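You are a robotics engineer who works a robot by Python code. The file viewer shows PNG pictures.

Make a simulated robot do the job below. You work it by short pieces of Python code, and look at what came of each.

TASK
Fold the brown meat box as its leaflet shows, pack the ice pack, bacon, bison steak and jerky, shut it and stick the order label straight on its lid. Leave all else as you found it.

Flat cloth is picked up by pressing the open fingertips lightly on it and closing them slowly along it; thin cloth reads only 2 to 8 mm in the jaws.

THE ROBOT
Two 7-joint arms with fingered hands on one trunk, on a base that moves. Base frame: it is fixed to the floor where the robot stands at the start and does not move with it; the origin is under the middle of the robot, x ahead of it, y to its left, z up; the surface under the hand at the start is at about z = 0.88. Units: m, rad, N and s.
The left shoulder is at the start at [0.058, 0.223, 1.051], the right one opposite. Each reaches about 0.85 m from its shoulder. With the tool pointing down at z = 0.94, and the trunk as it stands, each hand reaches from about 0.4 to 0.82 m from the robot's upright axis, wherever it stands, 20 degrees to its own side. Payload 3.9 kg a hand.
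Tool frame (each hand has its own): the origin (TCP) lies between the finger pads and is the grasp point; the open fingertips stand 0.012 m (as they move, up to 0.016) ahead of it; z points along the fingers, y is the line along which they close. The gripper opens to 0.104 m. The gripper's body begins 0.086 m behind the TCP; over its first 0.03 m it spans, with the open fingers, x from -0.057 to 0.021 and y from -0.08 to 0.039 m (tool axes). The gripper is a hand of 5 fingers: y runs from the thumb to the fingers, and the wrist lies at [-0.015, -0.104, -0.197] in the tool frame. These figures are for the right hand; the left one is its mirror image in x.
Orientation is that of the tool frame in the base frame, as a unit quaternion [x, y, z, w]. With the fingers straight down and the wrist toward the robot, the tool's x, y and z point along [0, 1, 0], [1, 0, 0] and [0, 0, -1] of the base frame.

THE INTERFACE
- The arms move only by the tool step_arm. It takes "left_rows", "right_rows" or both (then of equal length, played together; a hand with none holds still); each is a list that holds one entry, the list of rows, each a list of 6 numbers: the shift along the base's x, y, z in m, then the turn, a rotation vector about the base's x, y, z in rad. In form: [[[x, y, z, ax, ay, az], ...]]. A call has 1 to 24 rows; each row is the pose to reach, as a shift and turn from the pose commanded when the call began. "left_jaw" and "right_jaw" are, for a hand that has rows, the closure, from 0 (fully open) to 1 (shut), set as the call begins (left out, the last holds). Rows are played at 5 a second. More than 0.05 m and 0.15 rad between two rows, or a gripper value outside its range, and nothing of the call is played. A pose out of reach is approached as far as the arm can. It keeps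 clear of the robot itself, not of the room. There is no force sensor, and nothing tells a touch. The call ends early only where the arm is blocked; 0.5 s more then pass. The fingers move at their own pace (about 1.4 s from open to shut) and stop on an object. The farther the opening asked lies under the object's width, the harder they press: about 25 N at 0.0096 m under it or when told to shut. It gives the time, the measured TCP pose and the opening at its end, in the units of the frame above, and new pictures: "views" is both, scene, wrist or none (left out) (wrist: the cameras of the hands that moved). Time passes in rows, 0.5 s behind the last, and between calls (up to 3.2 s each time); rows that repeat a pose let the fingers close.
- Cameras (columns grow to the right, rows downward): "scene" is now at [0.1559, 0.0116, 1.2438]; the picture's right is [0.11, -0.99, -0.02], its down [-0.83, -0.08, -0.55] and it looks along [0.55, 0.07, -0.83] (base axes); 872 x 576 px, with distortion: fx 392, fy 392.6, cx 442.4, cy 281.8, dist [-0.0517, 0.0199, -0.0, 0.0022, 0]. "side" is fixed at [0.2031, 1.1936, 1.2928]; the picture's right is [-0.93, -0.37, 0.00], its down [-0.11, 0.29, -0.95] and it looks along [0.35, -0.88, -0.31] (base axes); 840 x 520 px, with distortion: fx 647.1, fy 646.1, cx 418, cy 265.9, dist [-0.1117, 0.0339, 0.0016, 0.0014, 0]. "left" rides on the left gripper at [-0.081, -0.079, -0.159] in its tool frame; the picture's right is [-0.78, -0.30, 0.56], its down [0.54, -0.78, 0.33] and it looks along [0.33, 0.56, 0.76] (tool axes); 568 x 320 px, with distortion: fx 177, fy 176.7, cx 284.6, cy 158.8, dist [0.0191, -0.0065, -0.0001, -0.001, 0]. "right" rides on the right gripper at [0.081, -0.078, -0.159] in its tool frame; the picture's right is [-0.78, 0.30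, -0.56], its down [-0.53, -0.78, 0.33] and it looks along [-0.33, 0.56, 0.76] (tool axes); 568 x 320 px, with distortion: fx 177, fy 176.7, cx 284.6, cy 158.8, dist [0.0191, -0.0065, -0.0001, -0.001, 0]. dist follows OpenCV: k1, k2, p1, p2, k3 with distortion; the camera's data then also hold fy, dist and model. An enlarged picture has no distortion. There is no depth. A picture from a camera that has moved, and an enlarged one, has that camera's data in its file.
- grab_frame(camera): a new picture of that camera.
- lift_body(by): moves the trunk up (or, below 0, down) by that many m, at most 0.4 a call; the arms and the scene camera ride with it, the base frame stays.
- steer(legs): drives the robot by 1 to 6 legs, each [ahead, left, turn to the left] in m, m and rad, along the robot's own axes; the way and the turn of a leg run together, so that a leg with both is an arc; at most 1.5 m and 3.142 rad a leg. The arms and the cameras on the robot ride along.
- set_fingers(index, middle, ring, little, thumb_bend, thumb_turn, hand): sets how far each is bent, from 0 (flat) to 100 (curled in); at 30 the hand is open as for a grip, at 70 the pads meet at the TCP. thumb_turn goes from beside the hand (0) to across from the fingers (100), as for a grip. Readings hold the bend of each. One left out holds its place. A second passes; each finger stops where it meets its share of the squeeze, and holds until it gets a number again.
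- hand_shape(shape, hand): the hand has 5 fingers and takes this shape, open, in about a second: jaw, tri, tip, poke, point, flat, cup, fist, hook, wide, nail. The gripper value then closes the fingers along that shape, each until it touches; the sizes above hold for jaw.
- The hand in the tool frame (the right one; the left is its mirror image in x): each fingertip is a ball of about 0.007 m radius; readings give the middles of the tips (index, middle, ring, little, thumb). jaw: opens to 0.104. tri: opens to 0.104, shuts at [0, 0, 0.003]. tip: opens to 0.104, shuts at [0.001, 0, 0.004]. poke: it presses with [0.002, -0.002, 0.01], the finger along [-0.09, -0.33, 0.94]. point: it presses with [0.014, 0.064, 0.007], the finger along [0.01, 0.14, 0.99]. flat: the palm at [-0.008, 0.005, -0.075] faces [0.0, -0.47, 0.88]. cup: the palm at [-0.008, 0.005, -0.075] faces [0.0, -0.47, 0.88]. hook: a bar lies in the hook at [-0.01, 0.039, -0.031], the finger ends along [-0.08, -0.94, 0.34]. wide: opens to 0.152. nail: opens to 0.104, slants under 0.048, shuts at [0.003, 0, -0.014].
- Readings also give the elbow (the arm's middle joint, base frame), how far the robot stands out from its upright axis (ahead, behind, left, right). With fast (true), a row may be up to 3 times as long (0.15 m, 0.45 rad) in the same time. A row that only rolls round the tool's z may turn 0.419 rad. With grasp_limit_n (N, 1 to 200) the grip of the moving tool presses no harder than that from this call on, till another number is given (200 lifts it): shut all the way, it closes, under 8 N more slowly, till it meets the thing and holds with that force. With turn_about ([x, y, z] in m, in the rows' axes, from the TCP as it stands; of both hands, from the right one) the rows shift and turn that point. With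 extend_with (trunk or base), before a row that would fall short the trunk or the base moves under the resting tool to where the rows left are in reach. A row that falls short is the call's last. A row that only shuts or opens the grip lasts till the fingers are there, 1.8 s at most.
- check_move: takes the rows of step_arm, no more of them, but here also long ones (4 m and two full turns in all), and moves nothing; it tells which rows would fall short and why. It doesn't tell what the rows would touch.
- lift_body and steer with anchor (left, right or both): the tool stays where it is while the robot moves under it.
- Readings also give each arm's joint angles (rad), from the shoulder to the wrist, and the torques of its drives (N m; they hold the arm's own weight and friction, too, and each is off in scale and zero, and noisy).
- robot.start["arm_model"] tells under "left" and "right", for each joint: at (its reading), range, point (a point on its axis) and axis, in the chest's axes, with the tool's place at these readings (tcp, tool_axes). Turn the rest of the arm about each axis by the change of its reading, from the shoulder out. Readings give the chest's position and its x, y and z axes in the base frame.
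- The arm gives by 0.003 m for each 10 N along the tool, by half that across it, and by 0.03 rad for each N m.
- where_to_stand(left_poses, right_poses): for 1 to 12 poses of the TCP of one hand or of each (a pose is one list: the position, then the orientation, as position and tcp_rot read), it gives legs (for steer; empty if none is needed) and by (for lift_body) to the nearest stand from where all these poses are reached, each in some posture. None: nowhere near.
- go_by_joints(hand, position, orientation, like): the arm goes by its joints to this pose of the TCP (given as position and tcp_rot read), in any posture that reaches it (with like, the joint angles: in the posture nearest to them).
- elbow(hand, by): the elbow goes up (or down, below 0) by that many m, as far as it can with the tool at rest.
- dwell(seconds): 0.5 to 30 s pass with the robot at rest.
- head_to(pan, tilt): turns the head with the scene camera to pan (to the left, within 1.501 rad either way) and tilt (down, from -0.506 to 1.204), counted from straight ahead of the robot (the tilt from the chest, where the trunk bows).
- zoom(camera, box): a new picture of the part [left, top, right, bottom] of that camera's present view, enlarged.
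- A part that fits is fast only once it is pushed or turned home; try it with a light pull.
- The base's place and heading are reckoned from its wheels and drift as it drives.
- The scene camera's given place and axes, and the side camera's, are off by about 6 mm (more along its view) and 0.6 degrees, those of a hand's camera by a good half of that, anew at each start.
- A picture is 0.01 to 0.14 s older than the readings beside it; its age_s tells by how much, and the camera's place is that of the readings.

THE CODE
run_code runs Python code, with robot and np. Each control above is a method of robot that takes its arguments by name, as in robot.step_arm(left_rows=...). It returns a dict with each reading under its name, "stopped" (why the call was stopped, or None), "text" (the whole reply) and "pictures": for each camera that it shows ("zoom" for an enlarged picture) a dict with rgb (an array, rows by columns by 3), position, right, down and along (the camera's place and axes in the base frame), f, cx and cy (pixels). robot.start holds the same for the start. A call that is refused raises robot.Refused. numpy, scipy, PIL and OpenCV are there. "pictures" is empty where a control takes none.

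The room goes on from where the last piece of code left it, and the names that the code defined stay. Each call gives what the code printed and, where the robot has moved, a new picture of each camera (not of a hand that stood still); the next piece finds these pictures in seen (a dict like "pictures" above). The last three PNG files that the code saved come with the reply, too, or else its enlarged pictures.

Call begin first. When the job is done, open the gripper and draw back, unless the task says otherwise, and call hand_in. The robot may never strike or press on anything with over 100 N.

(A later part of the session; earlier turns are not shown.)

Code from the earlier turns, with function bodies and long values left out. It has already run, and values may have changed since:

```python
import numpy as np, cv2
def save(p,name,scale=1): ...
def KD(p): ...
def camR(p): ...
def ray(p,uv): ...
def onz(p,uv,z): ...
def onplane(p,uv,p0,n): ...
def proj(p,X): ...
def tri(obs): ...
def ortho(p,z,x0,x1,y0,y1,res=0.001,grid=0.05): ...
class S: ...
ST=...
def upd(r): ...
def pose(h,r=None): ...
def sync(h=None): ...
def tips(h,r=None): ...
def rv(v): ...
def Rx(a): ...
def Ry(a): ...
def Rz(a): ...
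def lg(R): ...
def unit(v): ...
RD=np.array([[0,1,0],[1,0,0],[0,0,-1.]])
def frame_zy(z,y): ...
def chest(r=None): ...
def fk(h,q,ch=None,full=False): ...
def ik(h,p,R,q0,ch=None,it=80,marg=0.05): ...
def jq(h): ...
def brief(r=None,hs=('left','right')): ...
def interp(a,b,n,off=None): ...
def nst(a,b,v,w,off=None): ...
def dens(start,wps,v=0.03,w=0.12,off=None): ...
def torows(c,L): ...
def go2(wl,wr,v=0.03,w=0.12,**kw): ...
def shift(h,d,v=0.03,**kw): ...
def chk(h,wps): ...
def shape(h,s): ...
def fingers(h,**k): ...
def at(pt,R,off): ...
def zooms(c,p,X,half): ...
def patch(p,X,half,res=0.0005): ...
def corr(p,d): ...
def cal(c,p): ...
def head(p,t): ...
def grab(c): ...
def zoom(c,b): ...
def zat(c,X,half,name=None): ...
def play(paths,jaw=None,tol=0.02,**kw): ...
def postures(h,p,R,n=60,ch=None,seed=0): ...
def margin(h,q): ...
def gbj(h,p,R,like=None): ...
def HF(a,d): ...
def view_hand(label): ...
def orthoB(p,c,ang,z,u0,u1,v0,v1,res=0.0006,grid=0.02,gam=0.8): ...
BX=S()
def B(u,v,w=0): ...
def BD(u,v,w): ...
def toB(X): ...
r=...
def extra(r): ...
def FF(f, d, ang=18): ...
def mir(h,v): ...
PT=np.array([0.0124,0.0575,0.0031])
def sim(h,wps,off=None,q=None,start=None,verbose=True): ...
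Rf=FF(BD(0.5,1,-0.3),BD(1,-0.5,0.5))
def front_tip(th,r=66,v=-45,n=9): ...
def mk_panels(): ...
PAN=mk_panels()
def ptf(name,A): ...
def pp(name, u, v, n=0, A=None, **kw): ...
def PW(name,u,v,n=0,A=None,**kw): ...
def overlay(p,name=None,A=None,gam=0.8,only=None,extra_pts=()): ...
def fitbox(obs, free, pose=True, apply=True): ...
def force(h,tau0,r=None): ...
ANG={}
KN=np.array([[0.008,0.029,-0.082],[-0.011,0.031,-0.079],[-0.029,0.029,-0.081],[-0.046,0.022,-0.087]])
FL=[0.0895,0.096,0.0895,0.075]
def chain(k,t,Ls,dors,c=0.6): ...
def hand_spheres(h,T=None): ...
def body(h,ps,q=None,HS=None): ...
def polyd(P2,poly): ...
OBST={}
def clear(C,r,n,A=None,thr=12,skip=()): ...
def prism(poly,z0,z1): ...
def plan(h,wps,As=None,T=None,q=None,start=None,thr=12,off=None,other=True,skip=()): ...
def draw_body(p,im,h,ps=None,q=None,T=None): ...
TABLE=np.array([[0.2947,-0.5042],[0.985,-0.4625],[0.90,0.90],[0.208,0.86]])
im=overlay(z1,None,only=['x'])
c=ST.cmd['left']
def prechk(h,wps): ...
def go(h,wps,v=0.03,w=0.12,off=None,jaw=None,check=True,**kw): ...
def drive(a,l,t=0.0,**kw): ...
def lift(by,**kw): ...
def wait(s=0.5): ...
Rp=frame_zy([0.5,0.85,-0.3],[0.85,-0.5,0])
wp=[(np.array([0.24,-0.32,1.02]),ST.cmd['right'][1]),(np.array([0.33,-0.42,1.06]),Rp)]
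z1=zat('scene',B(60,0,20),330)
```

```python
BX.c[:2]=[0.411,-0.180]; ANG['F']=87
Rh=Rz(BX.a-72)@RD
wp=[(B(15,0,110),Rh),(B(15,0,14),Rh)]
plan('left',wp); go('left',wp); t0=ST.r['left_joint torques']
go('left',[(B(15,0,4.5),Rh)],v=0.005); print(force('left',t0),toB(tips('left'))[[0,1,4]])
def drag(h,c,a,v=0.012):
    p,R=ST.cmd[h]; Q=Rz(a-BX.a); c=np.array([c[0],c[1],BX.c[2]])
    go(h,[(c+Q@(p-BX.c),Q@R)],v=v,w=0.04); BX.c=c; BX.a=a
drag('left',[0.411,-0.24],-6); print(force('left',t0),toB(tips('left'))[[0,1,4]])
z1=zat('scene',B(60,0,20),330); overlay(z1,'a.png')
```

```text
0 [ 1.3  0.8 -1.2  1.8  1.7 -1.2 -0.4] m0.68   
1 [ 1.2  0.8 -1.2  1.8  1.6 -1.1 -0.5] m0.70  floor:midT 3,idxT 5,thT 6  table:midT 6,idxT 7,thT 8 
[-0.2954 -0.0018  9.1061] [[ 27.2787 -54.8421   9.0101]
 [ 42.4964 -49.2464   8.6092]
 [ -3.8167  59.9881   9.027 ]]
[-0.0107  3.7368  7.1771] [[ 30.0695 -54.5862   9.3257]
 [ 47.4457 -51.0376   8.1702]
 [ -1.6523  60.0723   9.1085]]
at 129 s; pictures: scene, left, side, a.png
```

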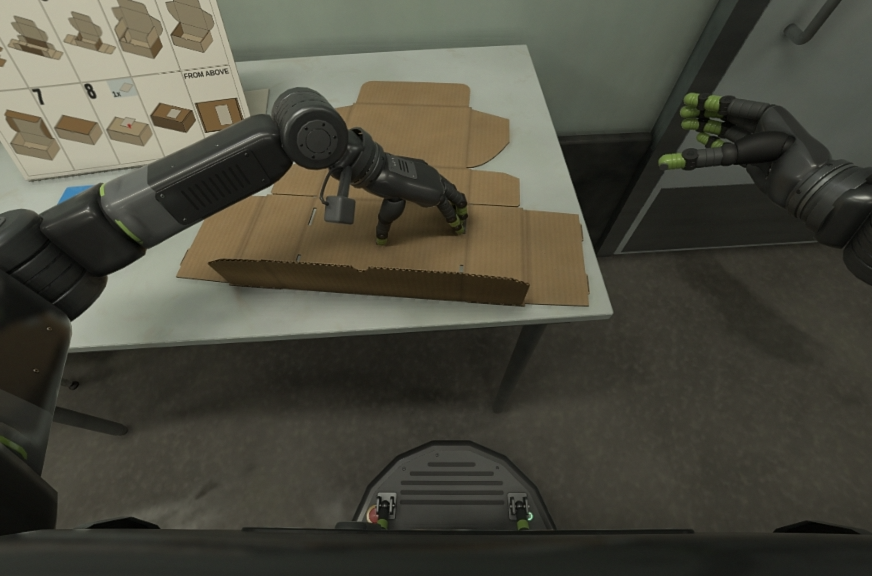

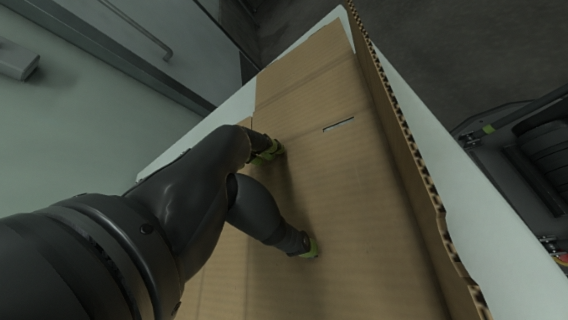

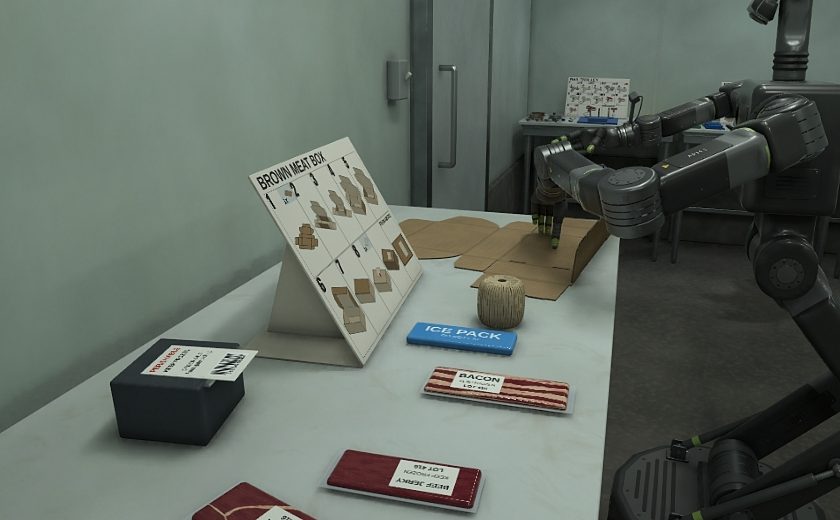

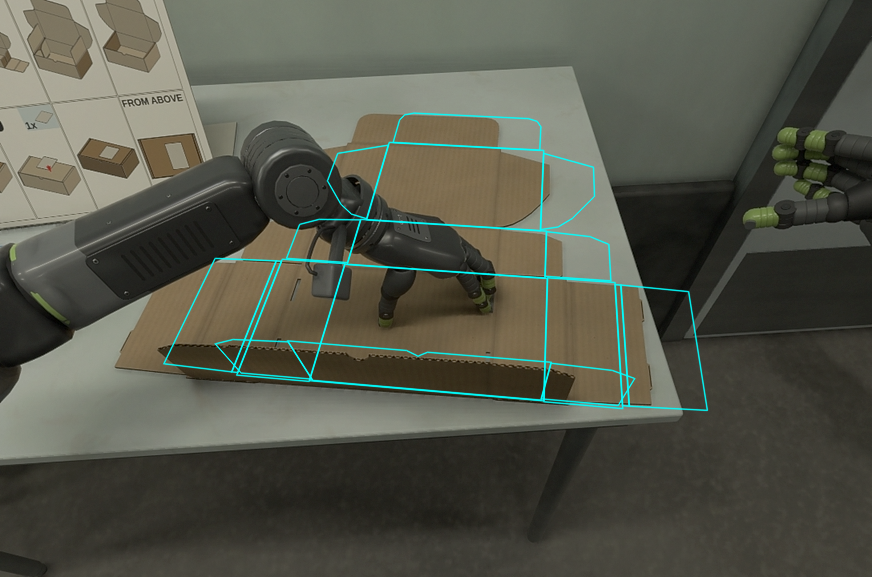

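```python
BX.c[:2]=[0.411,-0.180]; BX.a=-5.1
c=ST.cmd['left']
go('left',[(c[0]+[0,0,0.10],c[1]),(np.array([0.45,0.0,1.10]),Rz(-40)@RD)])
Rg=Rz(BX.a)@Rx(20)@RD
print(Rg)
def best(h,p,R,pref=None,n=50,show=6):
    Q=postures(h,np.array(p,float),R,n); Q.sort(key=lambda q:-margin(h,q))
    for q in Q[:show]: print(np.round(q,2),'m %.2f'%margin(h,q),'elb',np.round(fk(h,q,full=True)[2][3],2))
    return Q
Q=best('right',B(-86.5,40,130),Rg)
wp=[(np.array([0.40,-0.35,1.10]),Rz(30)@RD),(B(-86.5,40,130),Rg),(B(-86.5,40,50),Rg),(B(-86.5,-90,50),Rg)]
plan('right',wp); print(chk('right',wp)[:300])
```

```text
[[ 0.0835  0.996   0.0304]
 [ 0.936  -0.0889  0.3407]
 [ 0.342   0.     -0.9397]]
[ 1.69 -0.01 -1.58  1.99  0.93 -1.6   2.21] m 0.40 elb [ 0.32 -0.49  1.2 ]
[ 1.67 -0.01 -1.56  1.99 -2.23  1.62 -0.95] m 0.39 elb [ 0.32 -0.49  1.2 ]
[ 1.66 -0.01 -1.56  1.99  0.91 -1.62  2.18] m 0.38 elb [ 0.32 -0.49  1.19]
[ 1.38 -0.04 -1.35  1.99  0.7  -1.84  1.97] m 0.16 elb [ 0.32 -0.48  1.11]
[ 1.3  -0.06 -1.29  1.99  0.62 -1.9   1.89] m 0.11 elb [ 0.31 -0.47  1.08]
[ 1.29 -0.06 -1.29  1.99  0.61 -1.91  1.88] m 0.10 elb [ 0.31 -0.47  1.08]
0 [-0.4  2.5  0.4  2.1  2.8 -0.3 -0.3] m0.05 E0.107  
1 [-1.1  2.5  0.7  2.4  2.8  0.7 -0.1] m0.05 E0.236  
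2 [-1.1  2.5  0.6  2.4  2.8  0.7 -0.1] m0.05 E0.233  
3 [-1.1  2.5  0.4  2.5  2.8  0.9 -0.2] m0.05 E0.146  
right hand would fall short: row 1, 2, 3, 4 (row 1: joint 2, 5 at its end (1 is at the shoulder); short by 0.08 m and 0.593 rad; another posture of the arm reaches the last pose; with extend_with the robot looks for a place from which the rows are in reach) | right fingertips at the last pose, as no
at 137 s; pictures: scene, left, side
```

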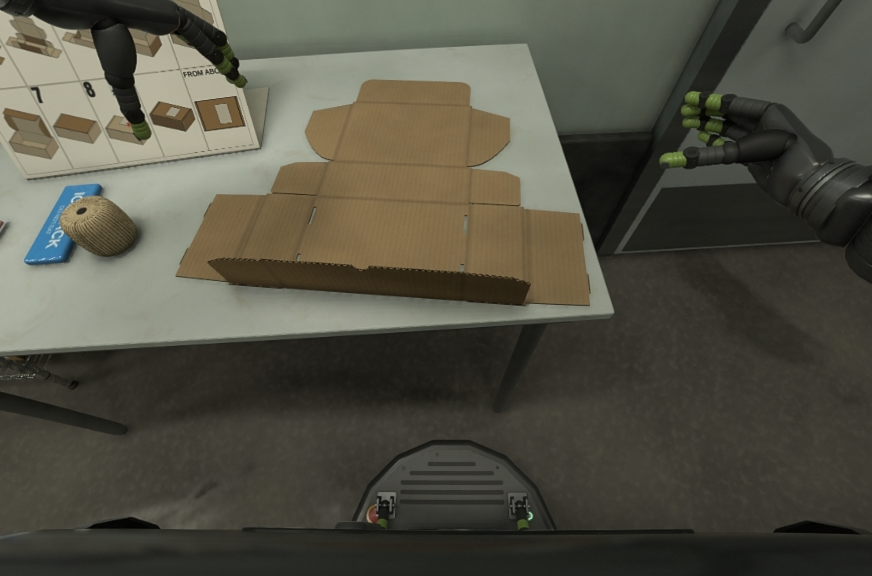

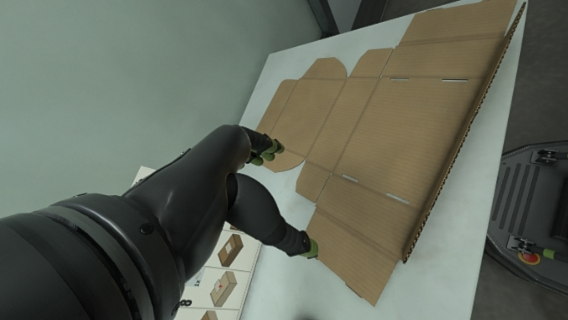

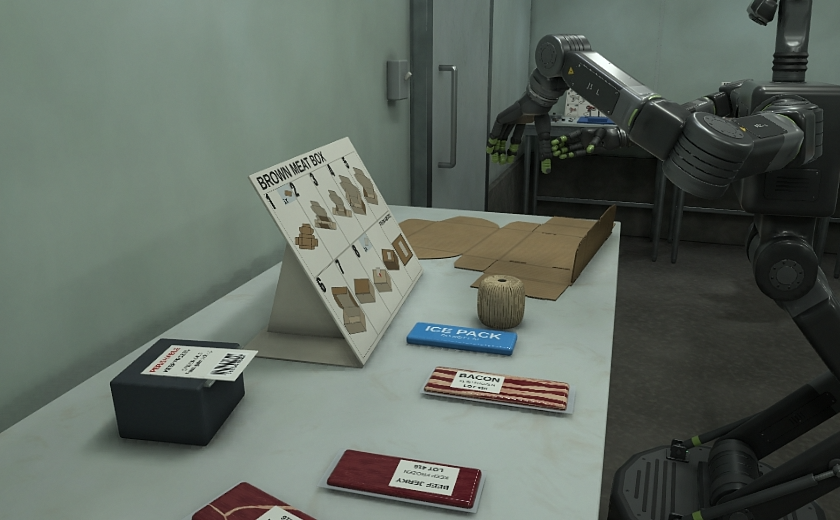

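```python
shift('right',[0,0,0.05])
p1=np.array([0.42,-0.33,1.10]); R1=Rz(15)@Rx(20)@RD
q,e=ik('right',p1,R1,[1.5,0.6,-1.3,2.0,1.2,-1.4,1.2]); print(q,e)
gbj('right',p1,R1,like=q)
wp=[(B(-86.5,95,135),Rg),(B(-86.5,95,52),Rg),(B(-86.5,-35,52),Rg)]
plan('right',wp); prechk('right',wp)
go('right',wp[:1],jaw=0.5); go('right',wp[1:2],v=0.02); brief(); print(toB(tips('right')))
```

```text
[ 1.5638  0.6989 -1.1611  2.0303  1.2841 -1.3436  1.1767] 0.00010885984831905358
right p [ 0.4203 -0.3307  1.0995] err mm [ 0.3 -0.7 -0.5] deg [-0.1  0.4 -0.2] open 0.1037 q [ 1.53  0.7  -1.11  2.03  1.28 -1.38  1.16] elb [ 0.26 -0.7   1.17]
0 [ 1.5 -0.2 -1.4  1.8  0.8 -1.7  2. ] m0.23   
1 [ 1.4 -0.2 -1.6  1.8  0.6 -1.6  2.1] m0.24   
2 [ 1.4  0.2 -1.6  2.2  0.6 -1.6  2.2] m0.31   
left p [0.4499 0.0041 1.101 ] err mm [-0.1  4.1  1. ] deg [-0.3 -0.1  0.1] open 0.0971 q [ 1.48  1.14 -1.01  1.79  1.65 -1.37 -0.05] elb [0.15 0.23 1.17]
right p [ 0.3355 -0.0763  0.9347] err mm [2.2 1.4 0.2] deg [0.1 0.2 0.1] open 0.0513 q [ 1.44 -0.15 -1.63  1.78  0.68 -1.59  2.14] elb [ 0.31 -0.44  1.12]
[[ -51.6373  103.4724   51.1579]
 [ -51.3308   87.342    44.312 ]
 [ -50.6016   71.1118   43.2826]
 [ -49.0416   53.2605   49.3223]
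 [-119.0353   98.5867   49.2609]]
at 150 s; pictures: scene, right, side
```

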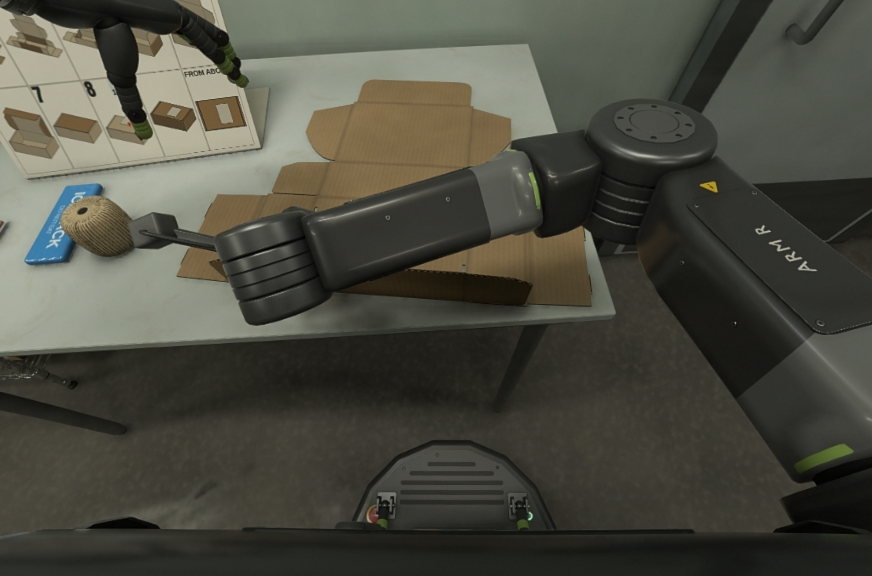

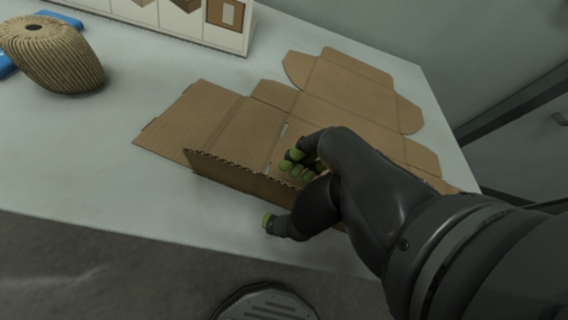

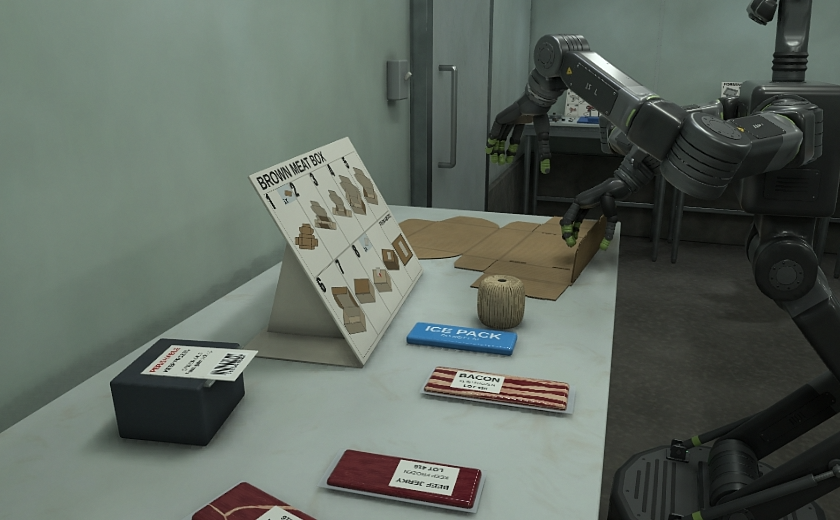

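```python
def grip(h,j,lim=None,n=1):
    kw={} if lim is None else {'grasp_limit_n':lim}
    r=play({h:[ST.cmd[h]]*n},{h:j},**kw); print('grip',h,r[h+'_opening'],r[h+'_bend']); return r
go('right',[(B(-90,95,52),Rg)])
grip('right',1.0,12); wait(0.5); print(toB(tips('right'))); t0=ST.r['right_joint torques']
drag('right',[0.411,-0.245],-6); print(force('right',t0))
z1=zat('scene',B(60,0,20),330); overlay(z1,'a.png')
```

```text
grip right 0.0001 [71.0, 71.0, 71.0, 71.0, 69.0, 100.0]
[[-86.3426 102.5266  51.1209]
 [-85.711   86.6592  44.4248]
 [-85.1649  71.1845  42.2307]
 [-86.6731  51.8325  49.2782]
 [-99.93    97.145   49.4528]]
[ 0.4082  2.0697 -0.4486]
at 160 s; pictures: scene, right, side, a.png
```

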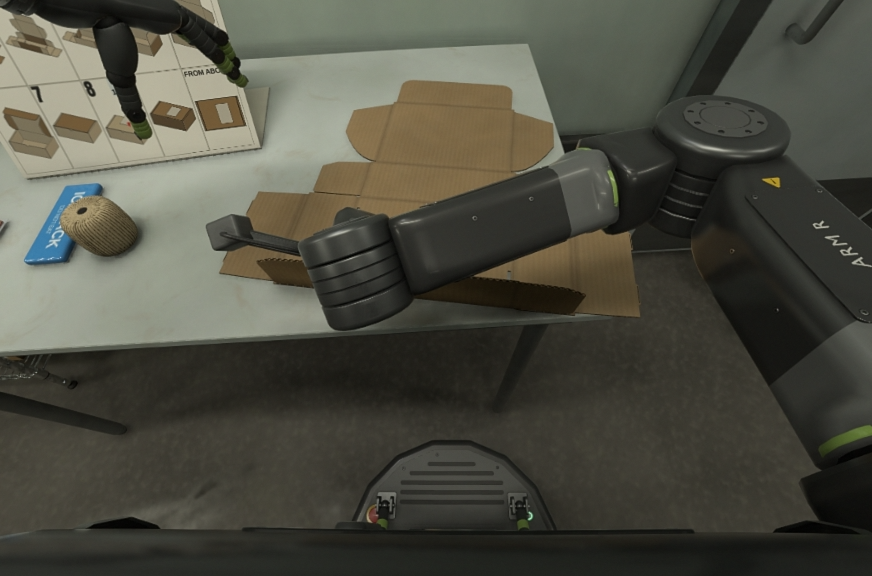

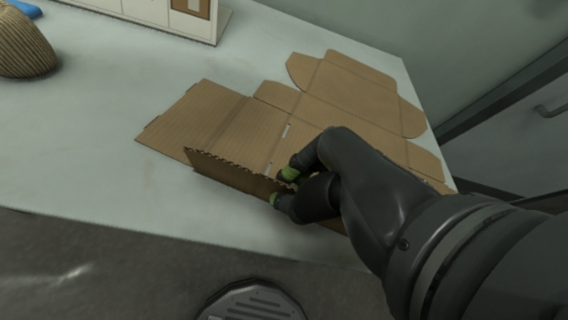

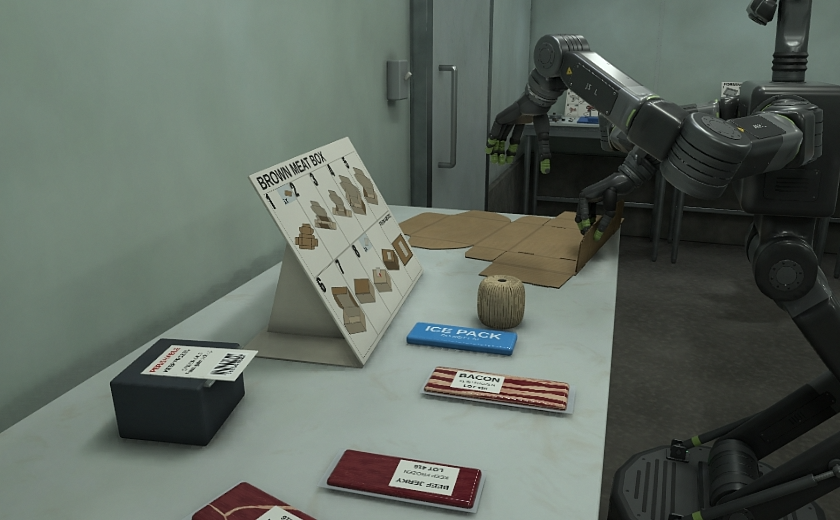

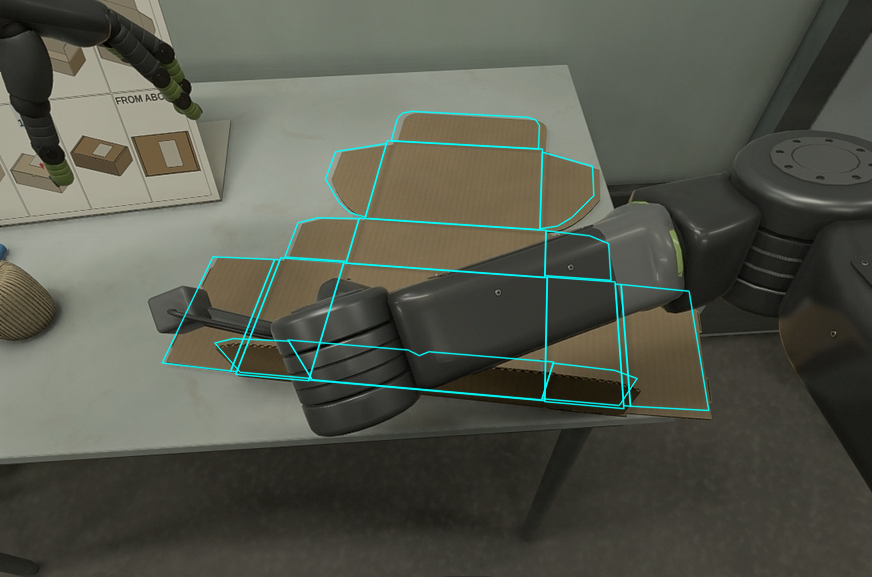

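```python
drag('right',[0.42,-0.305],-6); print(force('right',t0))
grip('right',0.5); c=ST.cmd['right']
go('right',[(c[0]+[0.0,0,0.09],c[1]),(np.array([0.46,-0.45,1.10]),Rz(25)@Rx(35)@RD)]); brief()
z1=zat('scene',B(80,0,20),300); overlay(z1,'a.png')
```

```text
[0.1022 1.2522 1.0156]
grip right 0.051 [50.0, 50.0, 50.0, 50.0, 50.0, 100.0]
left p [0.4516 0.0037 1.1   ] err mm [1.6 3.7 0. ] deg [-0.2 -0.1  0.1] open 0.0971 q [ 1.48  1.14 -1.02  1.78  1.66 -1.36 -0.06] elb [0.15 0.23 1.17]
right p [ 0.4606 -0.4482  1.0991] err mm [ 0.6  1.8 -0.9] deg [ 0.   0.2 -0. ] open 0.051 q [ 1.43  1.   -1.09  1.73  1.85 -1.12  0.45] elb [ 0.19 -0.77  1.15]
at 170 s; pictures: scene, right, side, a.png
```

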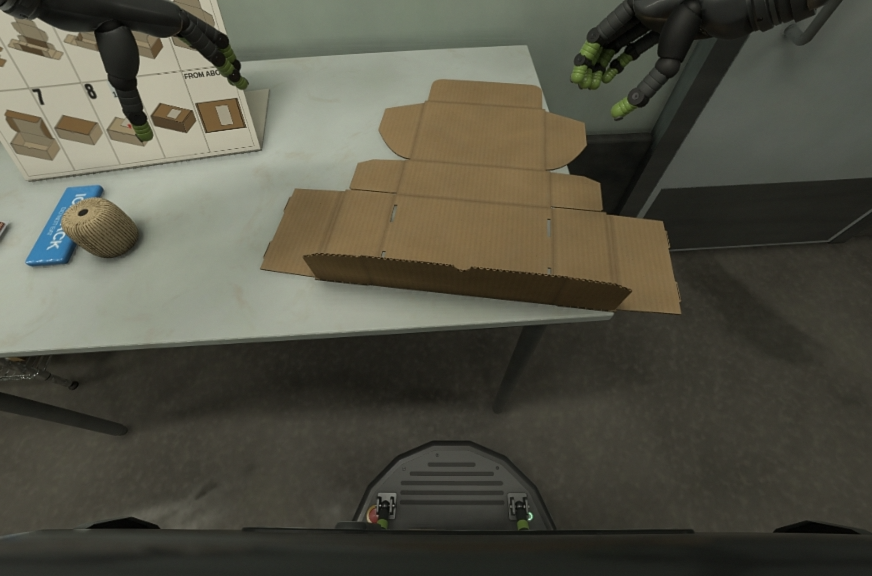

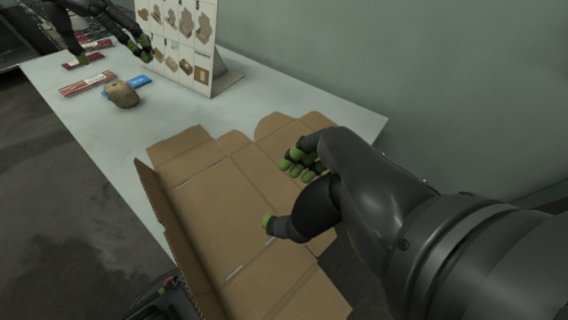

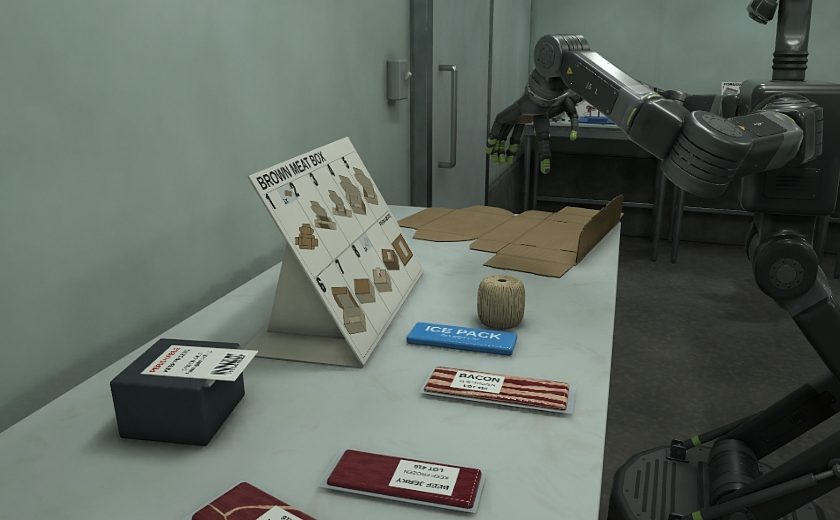

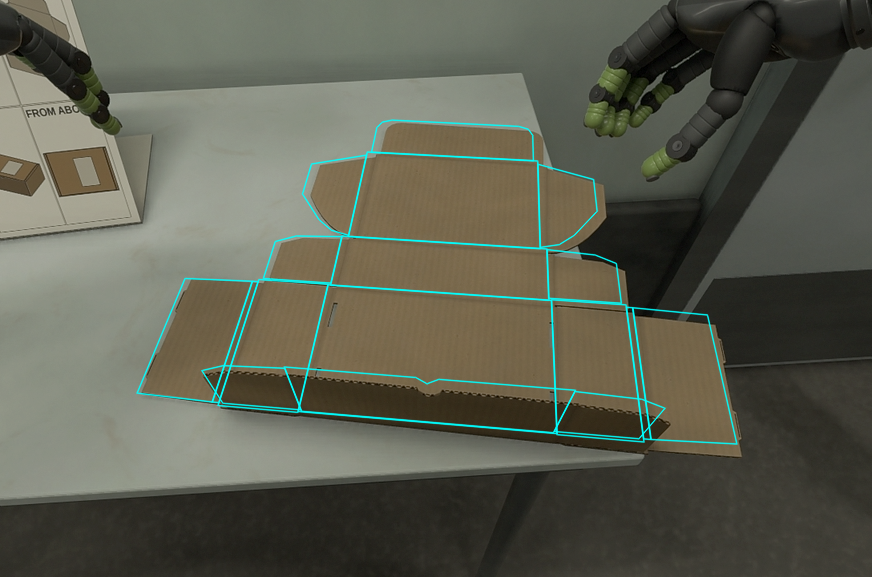

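```python
fitbox([(z1,'Fl',-152,207,(203,373)),(z1,'Fr',-152,-207,(669,425)),(z1,'Ir',-81,-300,(740,455)),(z1,'Il',-81,300,(141,394)),(z1,'Ir',81,-300,(714,326)),(z1,'Il',81,300,(190,277)),(z1,'Dr',306,-191,(604,185)),(z1,'Dl',306,191,(319,162)),(z1,'Kr',152,-207,(625,271)),(z1,'Kl',152,207,(281,240))],['F'])
for uv in [(644,459),(523,74),(590,290)][:2]: X=onz(z1,uv,0.8797); print(X,toB(X))
T50=np.array(ST.r['right_fingertips']); print(T50)
def Rk(th,psi,tilt=0):
    # right hand round the lid flap; th fold angle, psi in-plane angle of the fingers toward the lid's end
    t=np.radians(th); e=BD(np.cos(t),0,np.sin(t)); nin=BD(-np.sin(t),0,np.cos(t)); s=np.radians(psi)
    z=np.cos(s)*BD(0,1,0)+np.sin(s)*e; a=np.radians(tilt)
    return frame_zy(np.cos(a)*z+np.sin(a)*nin,-nin)
def back_tip(ph,r,v,n=9):
    t=np.radians(ph); return B(86.5+r*np.cos(t)+n*np.sin(t),v,-1.4+r*np.sin(t)-n*np.cos(t))
MID=T50[1]
wp=[at(B(262,-260,60),Rk(30,45),MID),at(B(262,-230,-22),Rk(0,45),MID),at(B(262,-166,-20),Rk(0,45),MID)]
As=[{},{},{}]
for ph,r,v,psi in [(0,176,-166,45),(15,176,-160,42),(30,170,-155,38),(50,160,-150,30),(70,155,-148,20),(90,150,-145,10)]:
    wp.append(at(back_tip(ph,r,v),Rk(ph,psi),MID)); As.append({'K':ph})
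plan('right',wp,As,thr=10); print(chk('right',wp)[:300])
```

```text
fit {'F': np.float64(83.6)} [ 0.4137 -0.3086  0.8825] -7.59 res [1.2 1.2 2.1 3.6 1.7 0.6 0.6 3.2 1.2 1.8]
[ 0.2935 -0.5043  0.8797] [ -93.302  -209.9324   -2.8   ]
[ 0.9666 -0.4632  0.8797] [568.53   -80.2171  -2.8   ]
[[ 0.0064  0.0332  0.004 ]
 [-0.0107  0.0321  0.0036]
 [-0.0276  0.0331 -0.0005]
 [-0.0424  0.0359 -0.0122]
 [ 0.0003 -0.0345  0.0016]]
0 [ 0.9  1.  -1.1  1.4  2.7 -0.2  1.3] m0.16   
1 [ 1.5  0.9 -1.9  1.2  2.7 -0.3  1.9] m0.18   
2 [ 1.5  0.8 -2.1  1.2  2.7 -0.2  2.1] m0.20  Kr:palm 4,lit1 7  Dr:lit2 9  table:litT 1,lit3 4,ringT 6 
3 [ 1.6  0.8 -2.1  1.2  2.7 -0.2  2.1] m0.20  Kr:lit1 6,palm 9  Dr:lit2 -0,midT 1,lit3 1  table:litT 1,lit3 4,ringT 6 
4 [ 1.5  0.9 -1.9  1.4  2.6 -0.1  1.9] m0.24  Kr:lit1 7  Dr:lit2 -1,midT 1,lit3 1 
5 [ 1.2  1.  -1.5  1.5  2.4  0.   1.7] m0.36  Kr:lit1 5,palm 9  Dr:lit2 -0,midT 1,lit3 1 
6 [ 0.7  0.9 -0.8  1.7  2.1 -0.1  1.4] m0.57  Kr:lit1 6  Dr:lit2 1,midT 1,lit3 1 
7 [ 0.3  0.8 -0.4  1.8  2.1 -0.3  0.9] m0.74  Dr:midT 1,ringT 2,lit3 2 
8 [ 0.1  0.7 -0.1  1.9  2.1 -0.5  0.4] m0.63  Dr:midT 1,ringT 2,idxT 2 
every row is in reach | right fingertips at the last pose, as now bent (base frame): [[0.49, -0.468, 1.048], [0.49, -0.465, 1.031], [0.49, -0.466, 1.014], [0.492, -0.475, 0.997], [0.423, -0.46, 1.041]]
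at 173 s; pictures: scene, side
```

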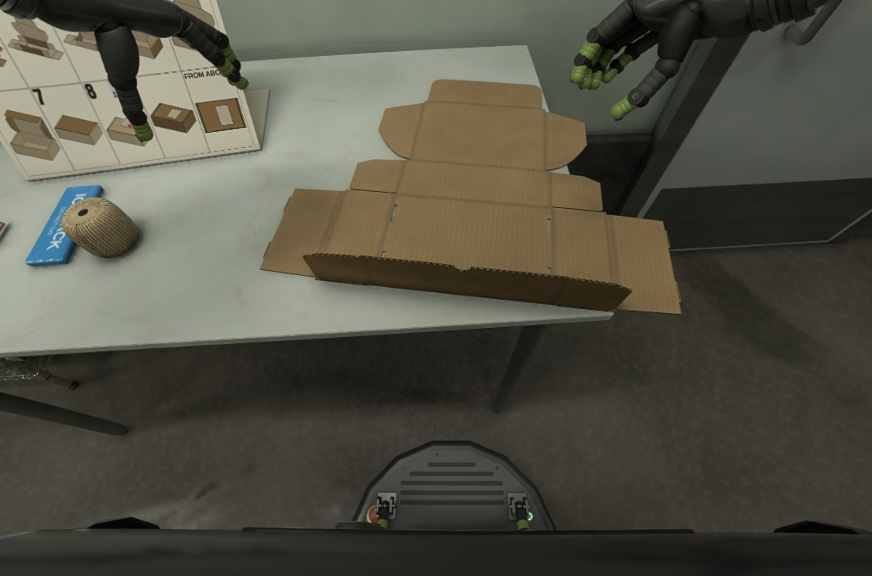

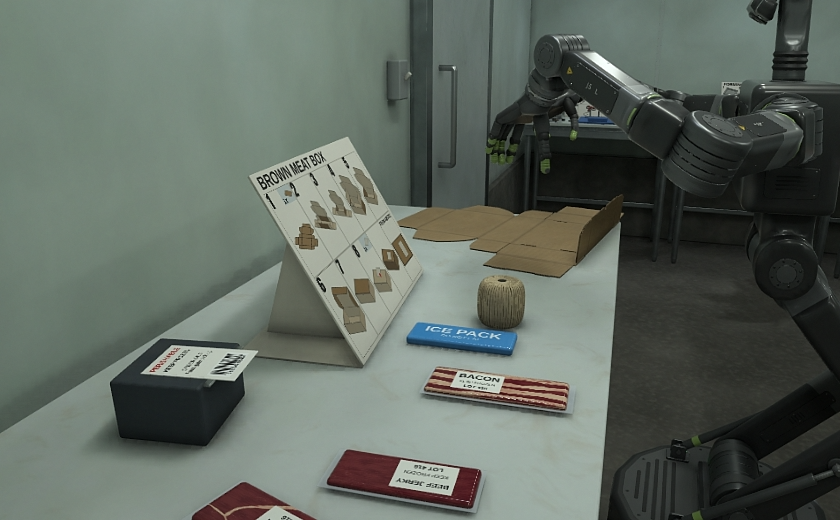

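```python
Rh=Rz(BX.a-72)@RD
wl=[(B(5,-5,130),Rh),(B(5,-5,14),Rh)]
plan('left',wl,[{'K':75,'D':20}]*2,thr=20)
go('right',[at(B(270,-270,80),Rk(40,35),MID)])
go('left',wl); t0=ST.r['left_joint torques']
go('left',[(B(5,-5,4),Rh)],v=0.005); print(force('left',t0),toB(tips('left'))[[0,1,4]])
wp=[at(B(272,-240,-20),Rk(0,35,8),MID),at(B(272,-171,-20),Rk(0,35,8),MID)]
plan('right',wp); go('right',wp[:1]); go('right',wp[1:],v=0.015); brief(); print(toB(tips('right')))
```

```text
0 [ 1.4  0.4 -1.2  1.7  1.5 -1.2 -0.2] m0.64   
1 [ 1.2  0.4 -1.3  1.7  1.4 -1.1 -0.3] m0.80  floor:midT 3,idxT 5,thT 6  table:midT 5,idxT 7,thT 8 
[-1.3675  3.1056 12.5174] [[ 16.74   -60.5737   9.6506]
 [ 32.6676 -55.8575   8.9967]
 [-14.0175  54.3454   8.9649]]
0 [ 1.   0.8 -1.1  0.9  2.4 -0.8  1.7] m0.43   
1 [ 1.1  0.7 -1.2  1.   2.3 -0.6  1.9] m0.53  Dr:midT 10,idxT 11,ringT 12 
left p [ 0.4177 -0.3122  0.8937] err mm [-0.3  2.   7.2] deg [-1.1 -0.6 -0.2] open 0.0971 q [ 1.21  0.46 -1.31  1.7   1.38 -1.03 -0.26] elb [0.28 0.07 1.06]
right p [ 0.6637 -0.5262  0.8937] err mm [ 0.5  1.  -0.1] deg [-0.1  0.1  0.1] open 0.051 q [ 1.04  0.72 -1.16  0.97  2.23 -0.65  1.9 ] elb [ 0.22 -0.71  1.04]
[[ 286.6834 -179.3148  -21.1372]
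 [ 272.3419 -169.9866  -20.0945]
 [ 256.2331 -163.5418  -21.641 ]
 [ 237.6834 -164.2696  -26.0168]
 [ 275.0208 -185.4355   45.592 ]]
at 190 s; pictures: scene, right, left, side
```

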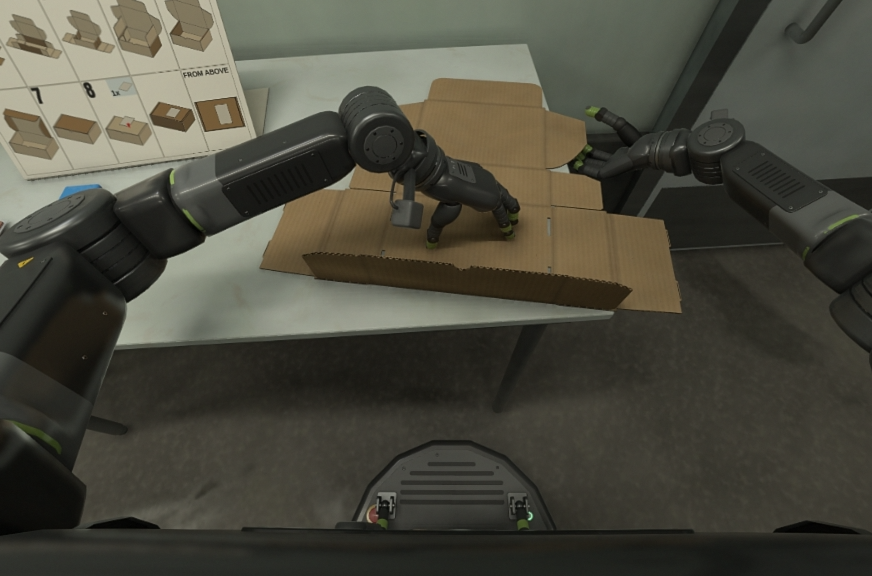

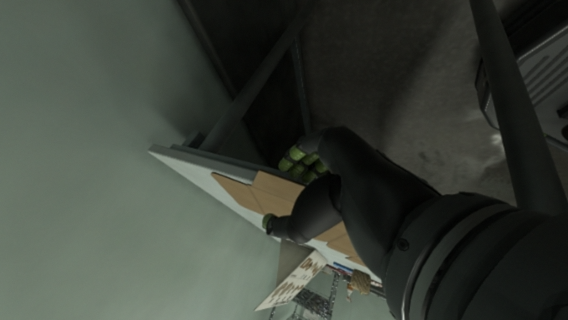

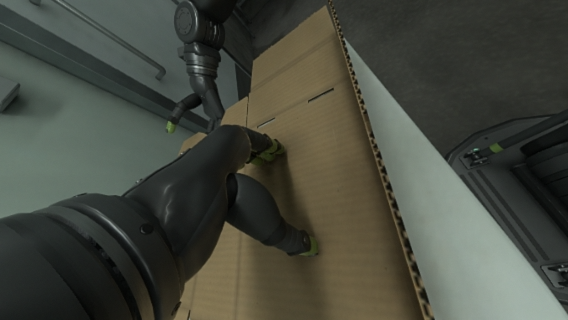

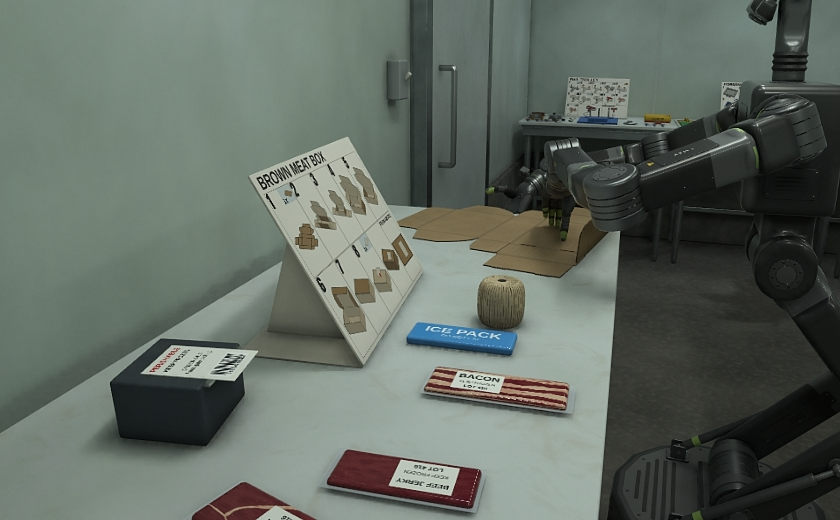

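```python
wp=[at(back_tip(ph,r,v),Rk(ph,psi,10),MID) for ph,r,v,psi in [(0,184,-170,35),(8,182,-164,35),(16,178,-158,33),(25,172,-152,30),(35,165,-147,28)]]
go('right',wp,v=0.012,off=MID); brief(hs=['right'])
ANG['K']=28;ANG['D']=12
z1=zat('scene',B(120,-50,60),230); overlay(z1,'a.png')
z2=zat('side',B(120,0,60),130,'b.png')
```

```text
right p [ 0.6053 -0.4965  0.9974] err mm [ 1.3 -1.1  0.7] deg [-0.3  0.  -0.2] open 0.0524 q [ 0.74  0.82 -0.75  1.38  2.31 -0.47  1.27] elb [ 0.16 -0.74  1.01]
at 195 s; pictures: scene, right, side, a.png, b.png
```

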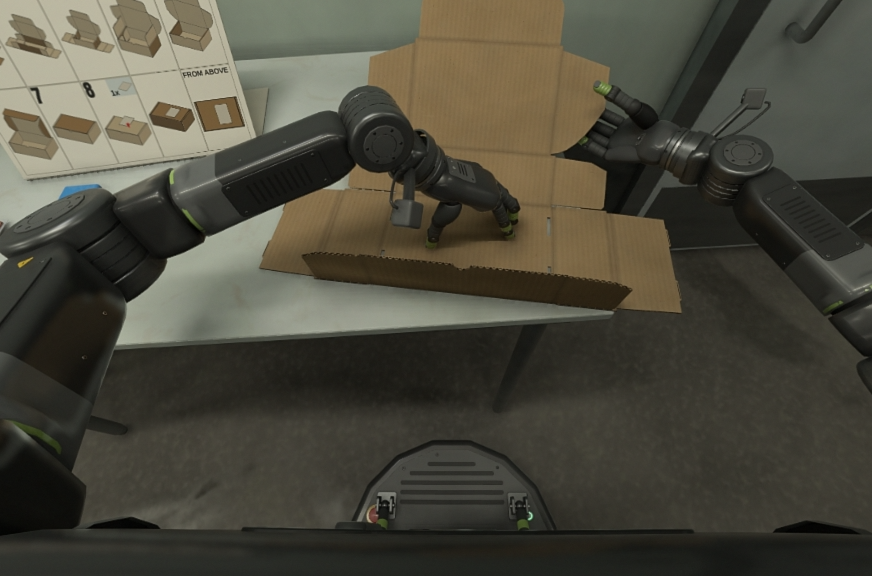

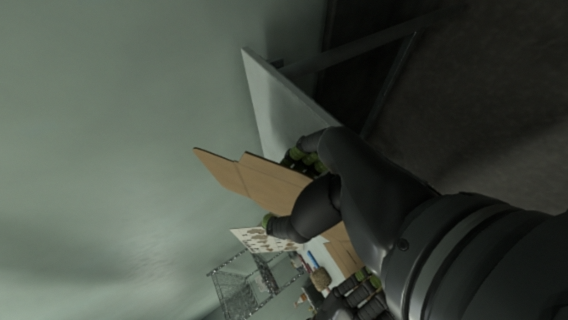

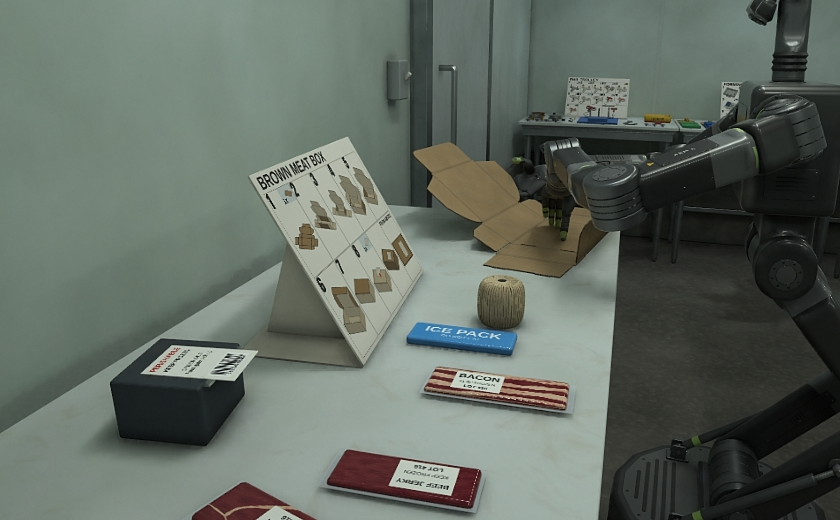

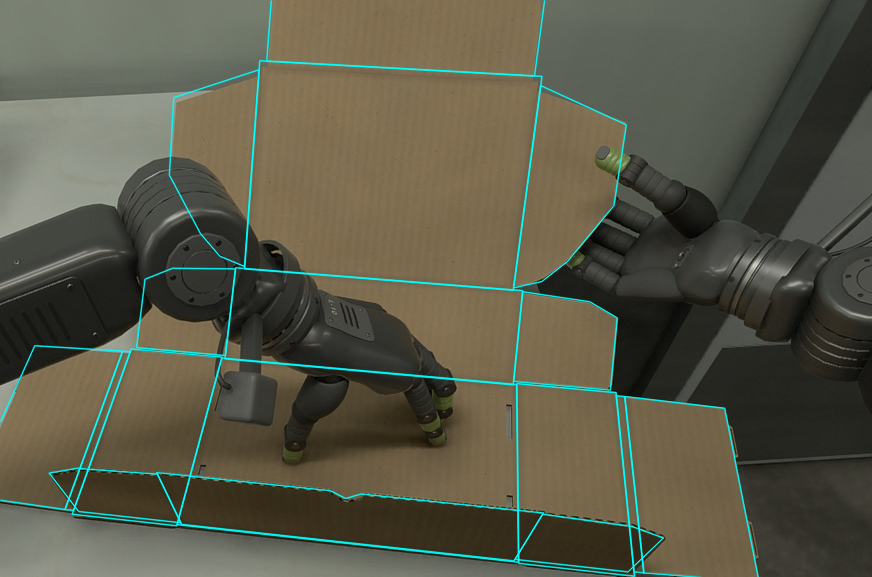

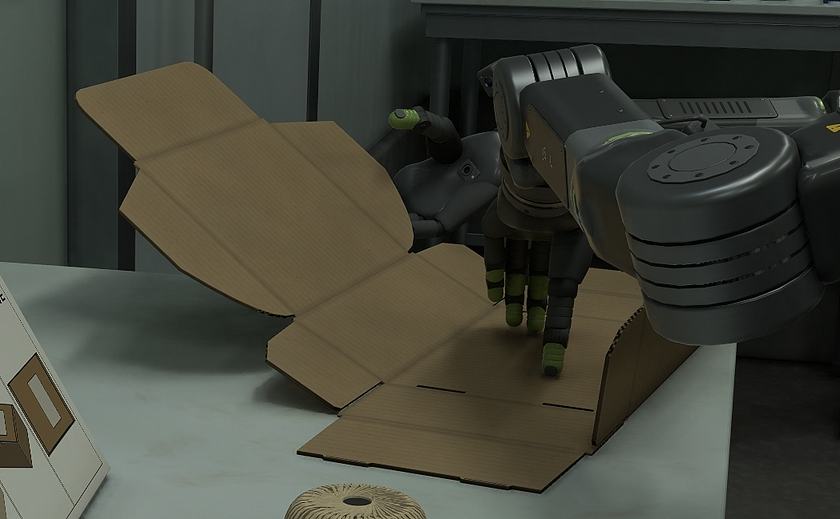

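```python
wp=[at(back_tip(ph,r,v),Rk(ph,psi,10),MID) for ph,r,v,psi in [(45,160,-144,25),(55,157,-141,20),(65,154,-139,15),(73,152,-138,12),(80,152,-138,10)]]
go('right',wp,v=0.012,off=MID); brief(hs=['right'])
z2=zat('side',B(60,0,120),160,'a.png')
go('right',[at(back_tip(ph,155,-140),Rk(ph,20,10),MID) for ph in (65,50,35)],v=0.02,off=MID)
z2=zat('side',B(60,0,120),160,'b.png')
```

```text
right p [ 0.4843 -0.4689  1.0438] err mm [-1.7 -0.5  0.4] deg [-0.  -0.1 -0.1] open 0.052 q [ 0.38  0.81 -0.33  1.69  2.32 -0.63  0.44] elb [ 0.09 -0.74  0.97]
at 201 s; pictures: scene, right, side, a.png, b.png
```

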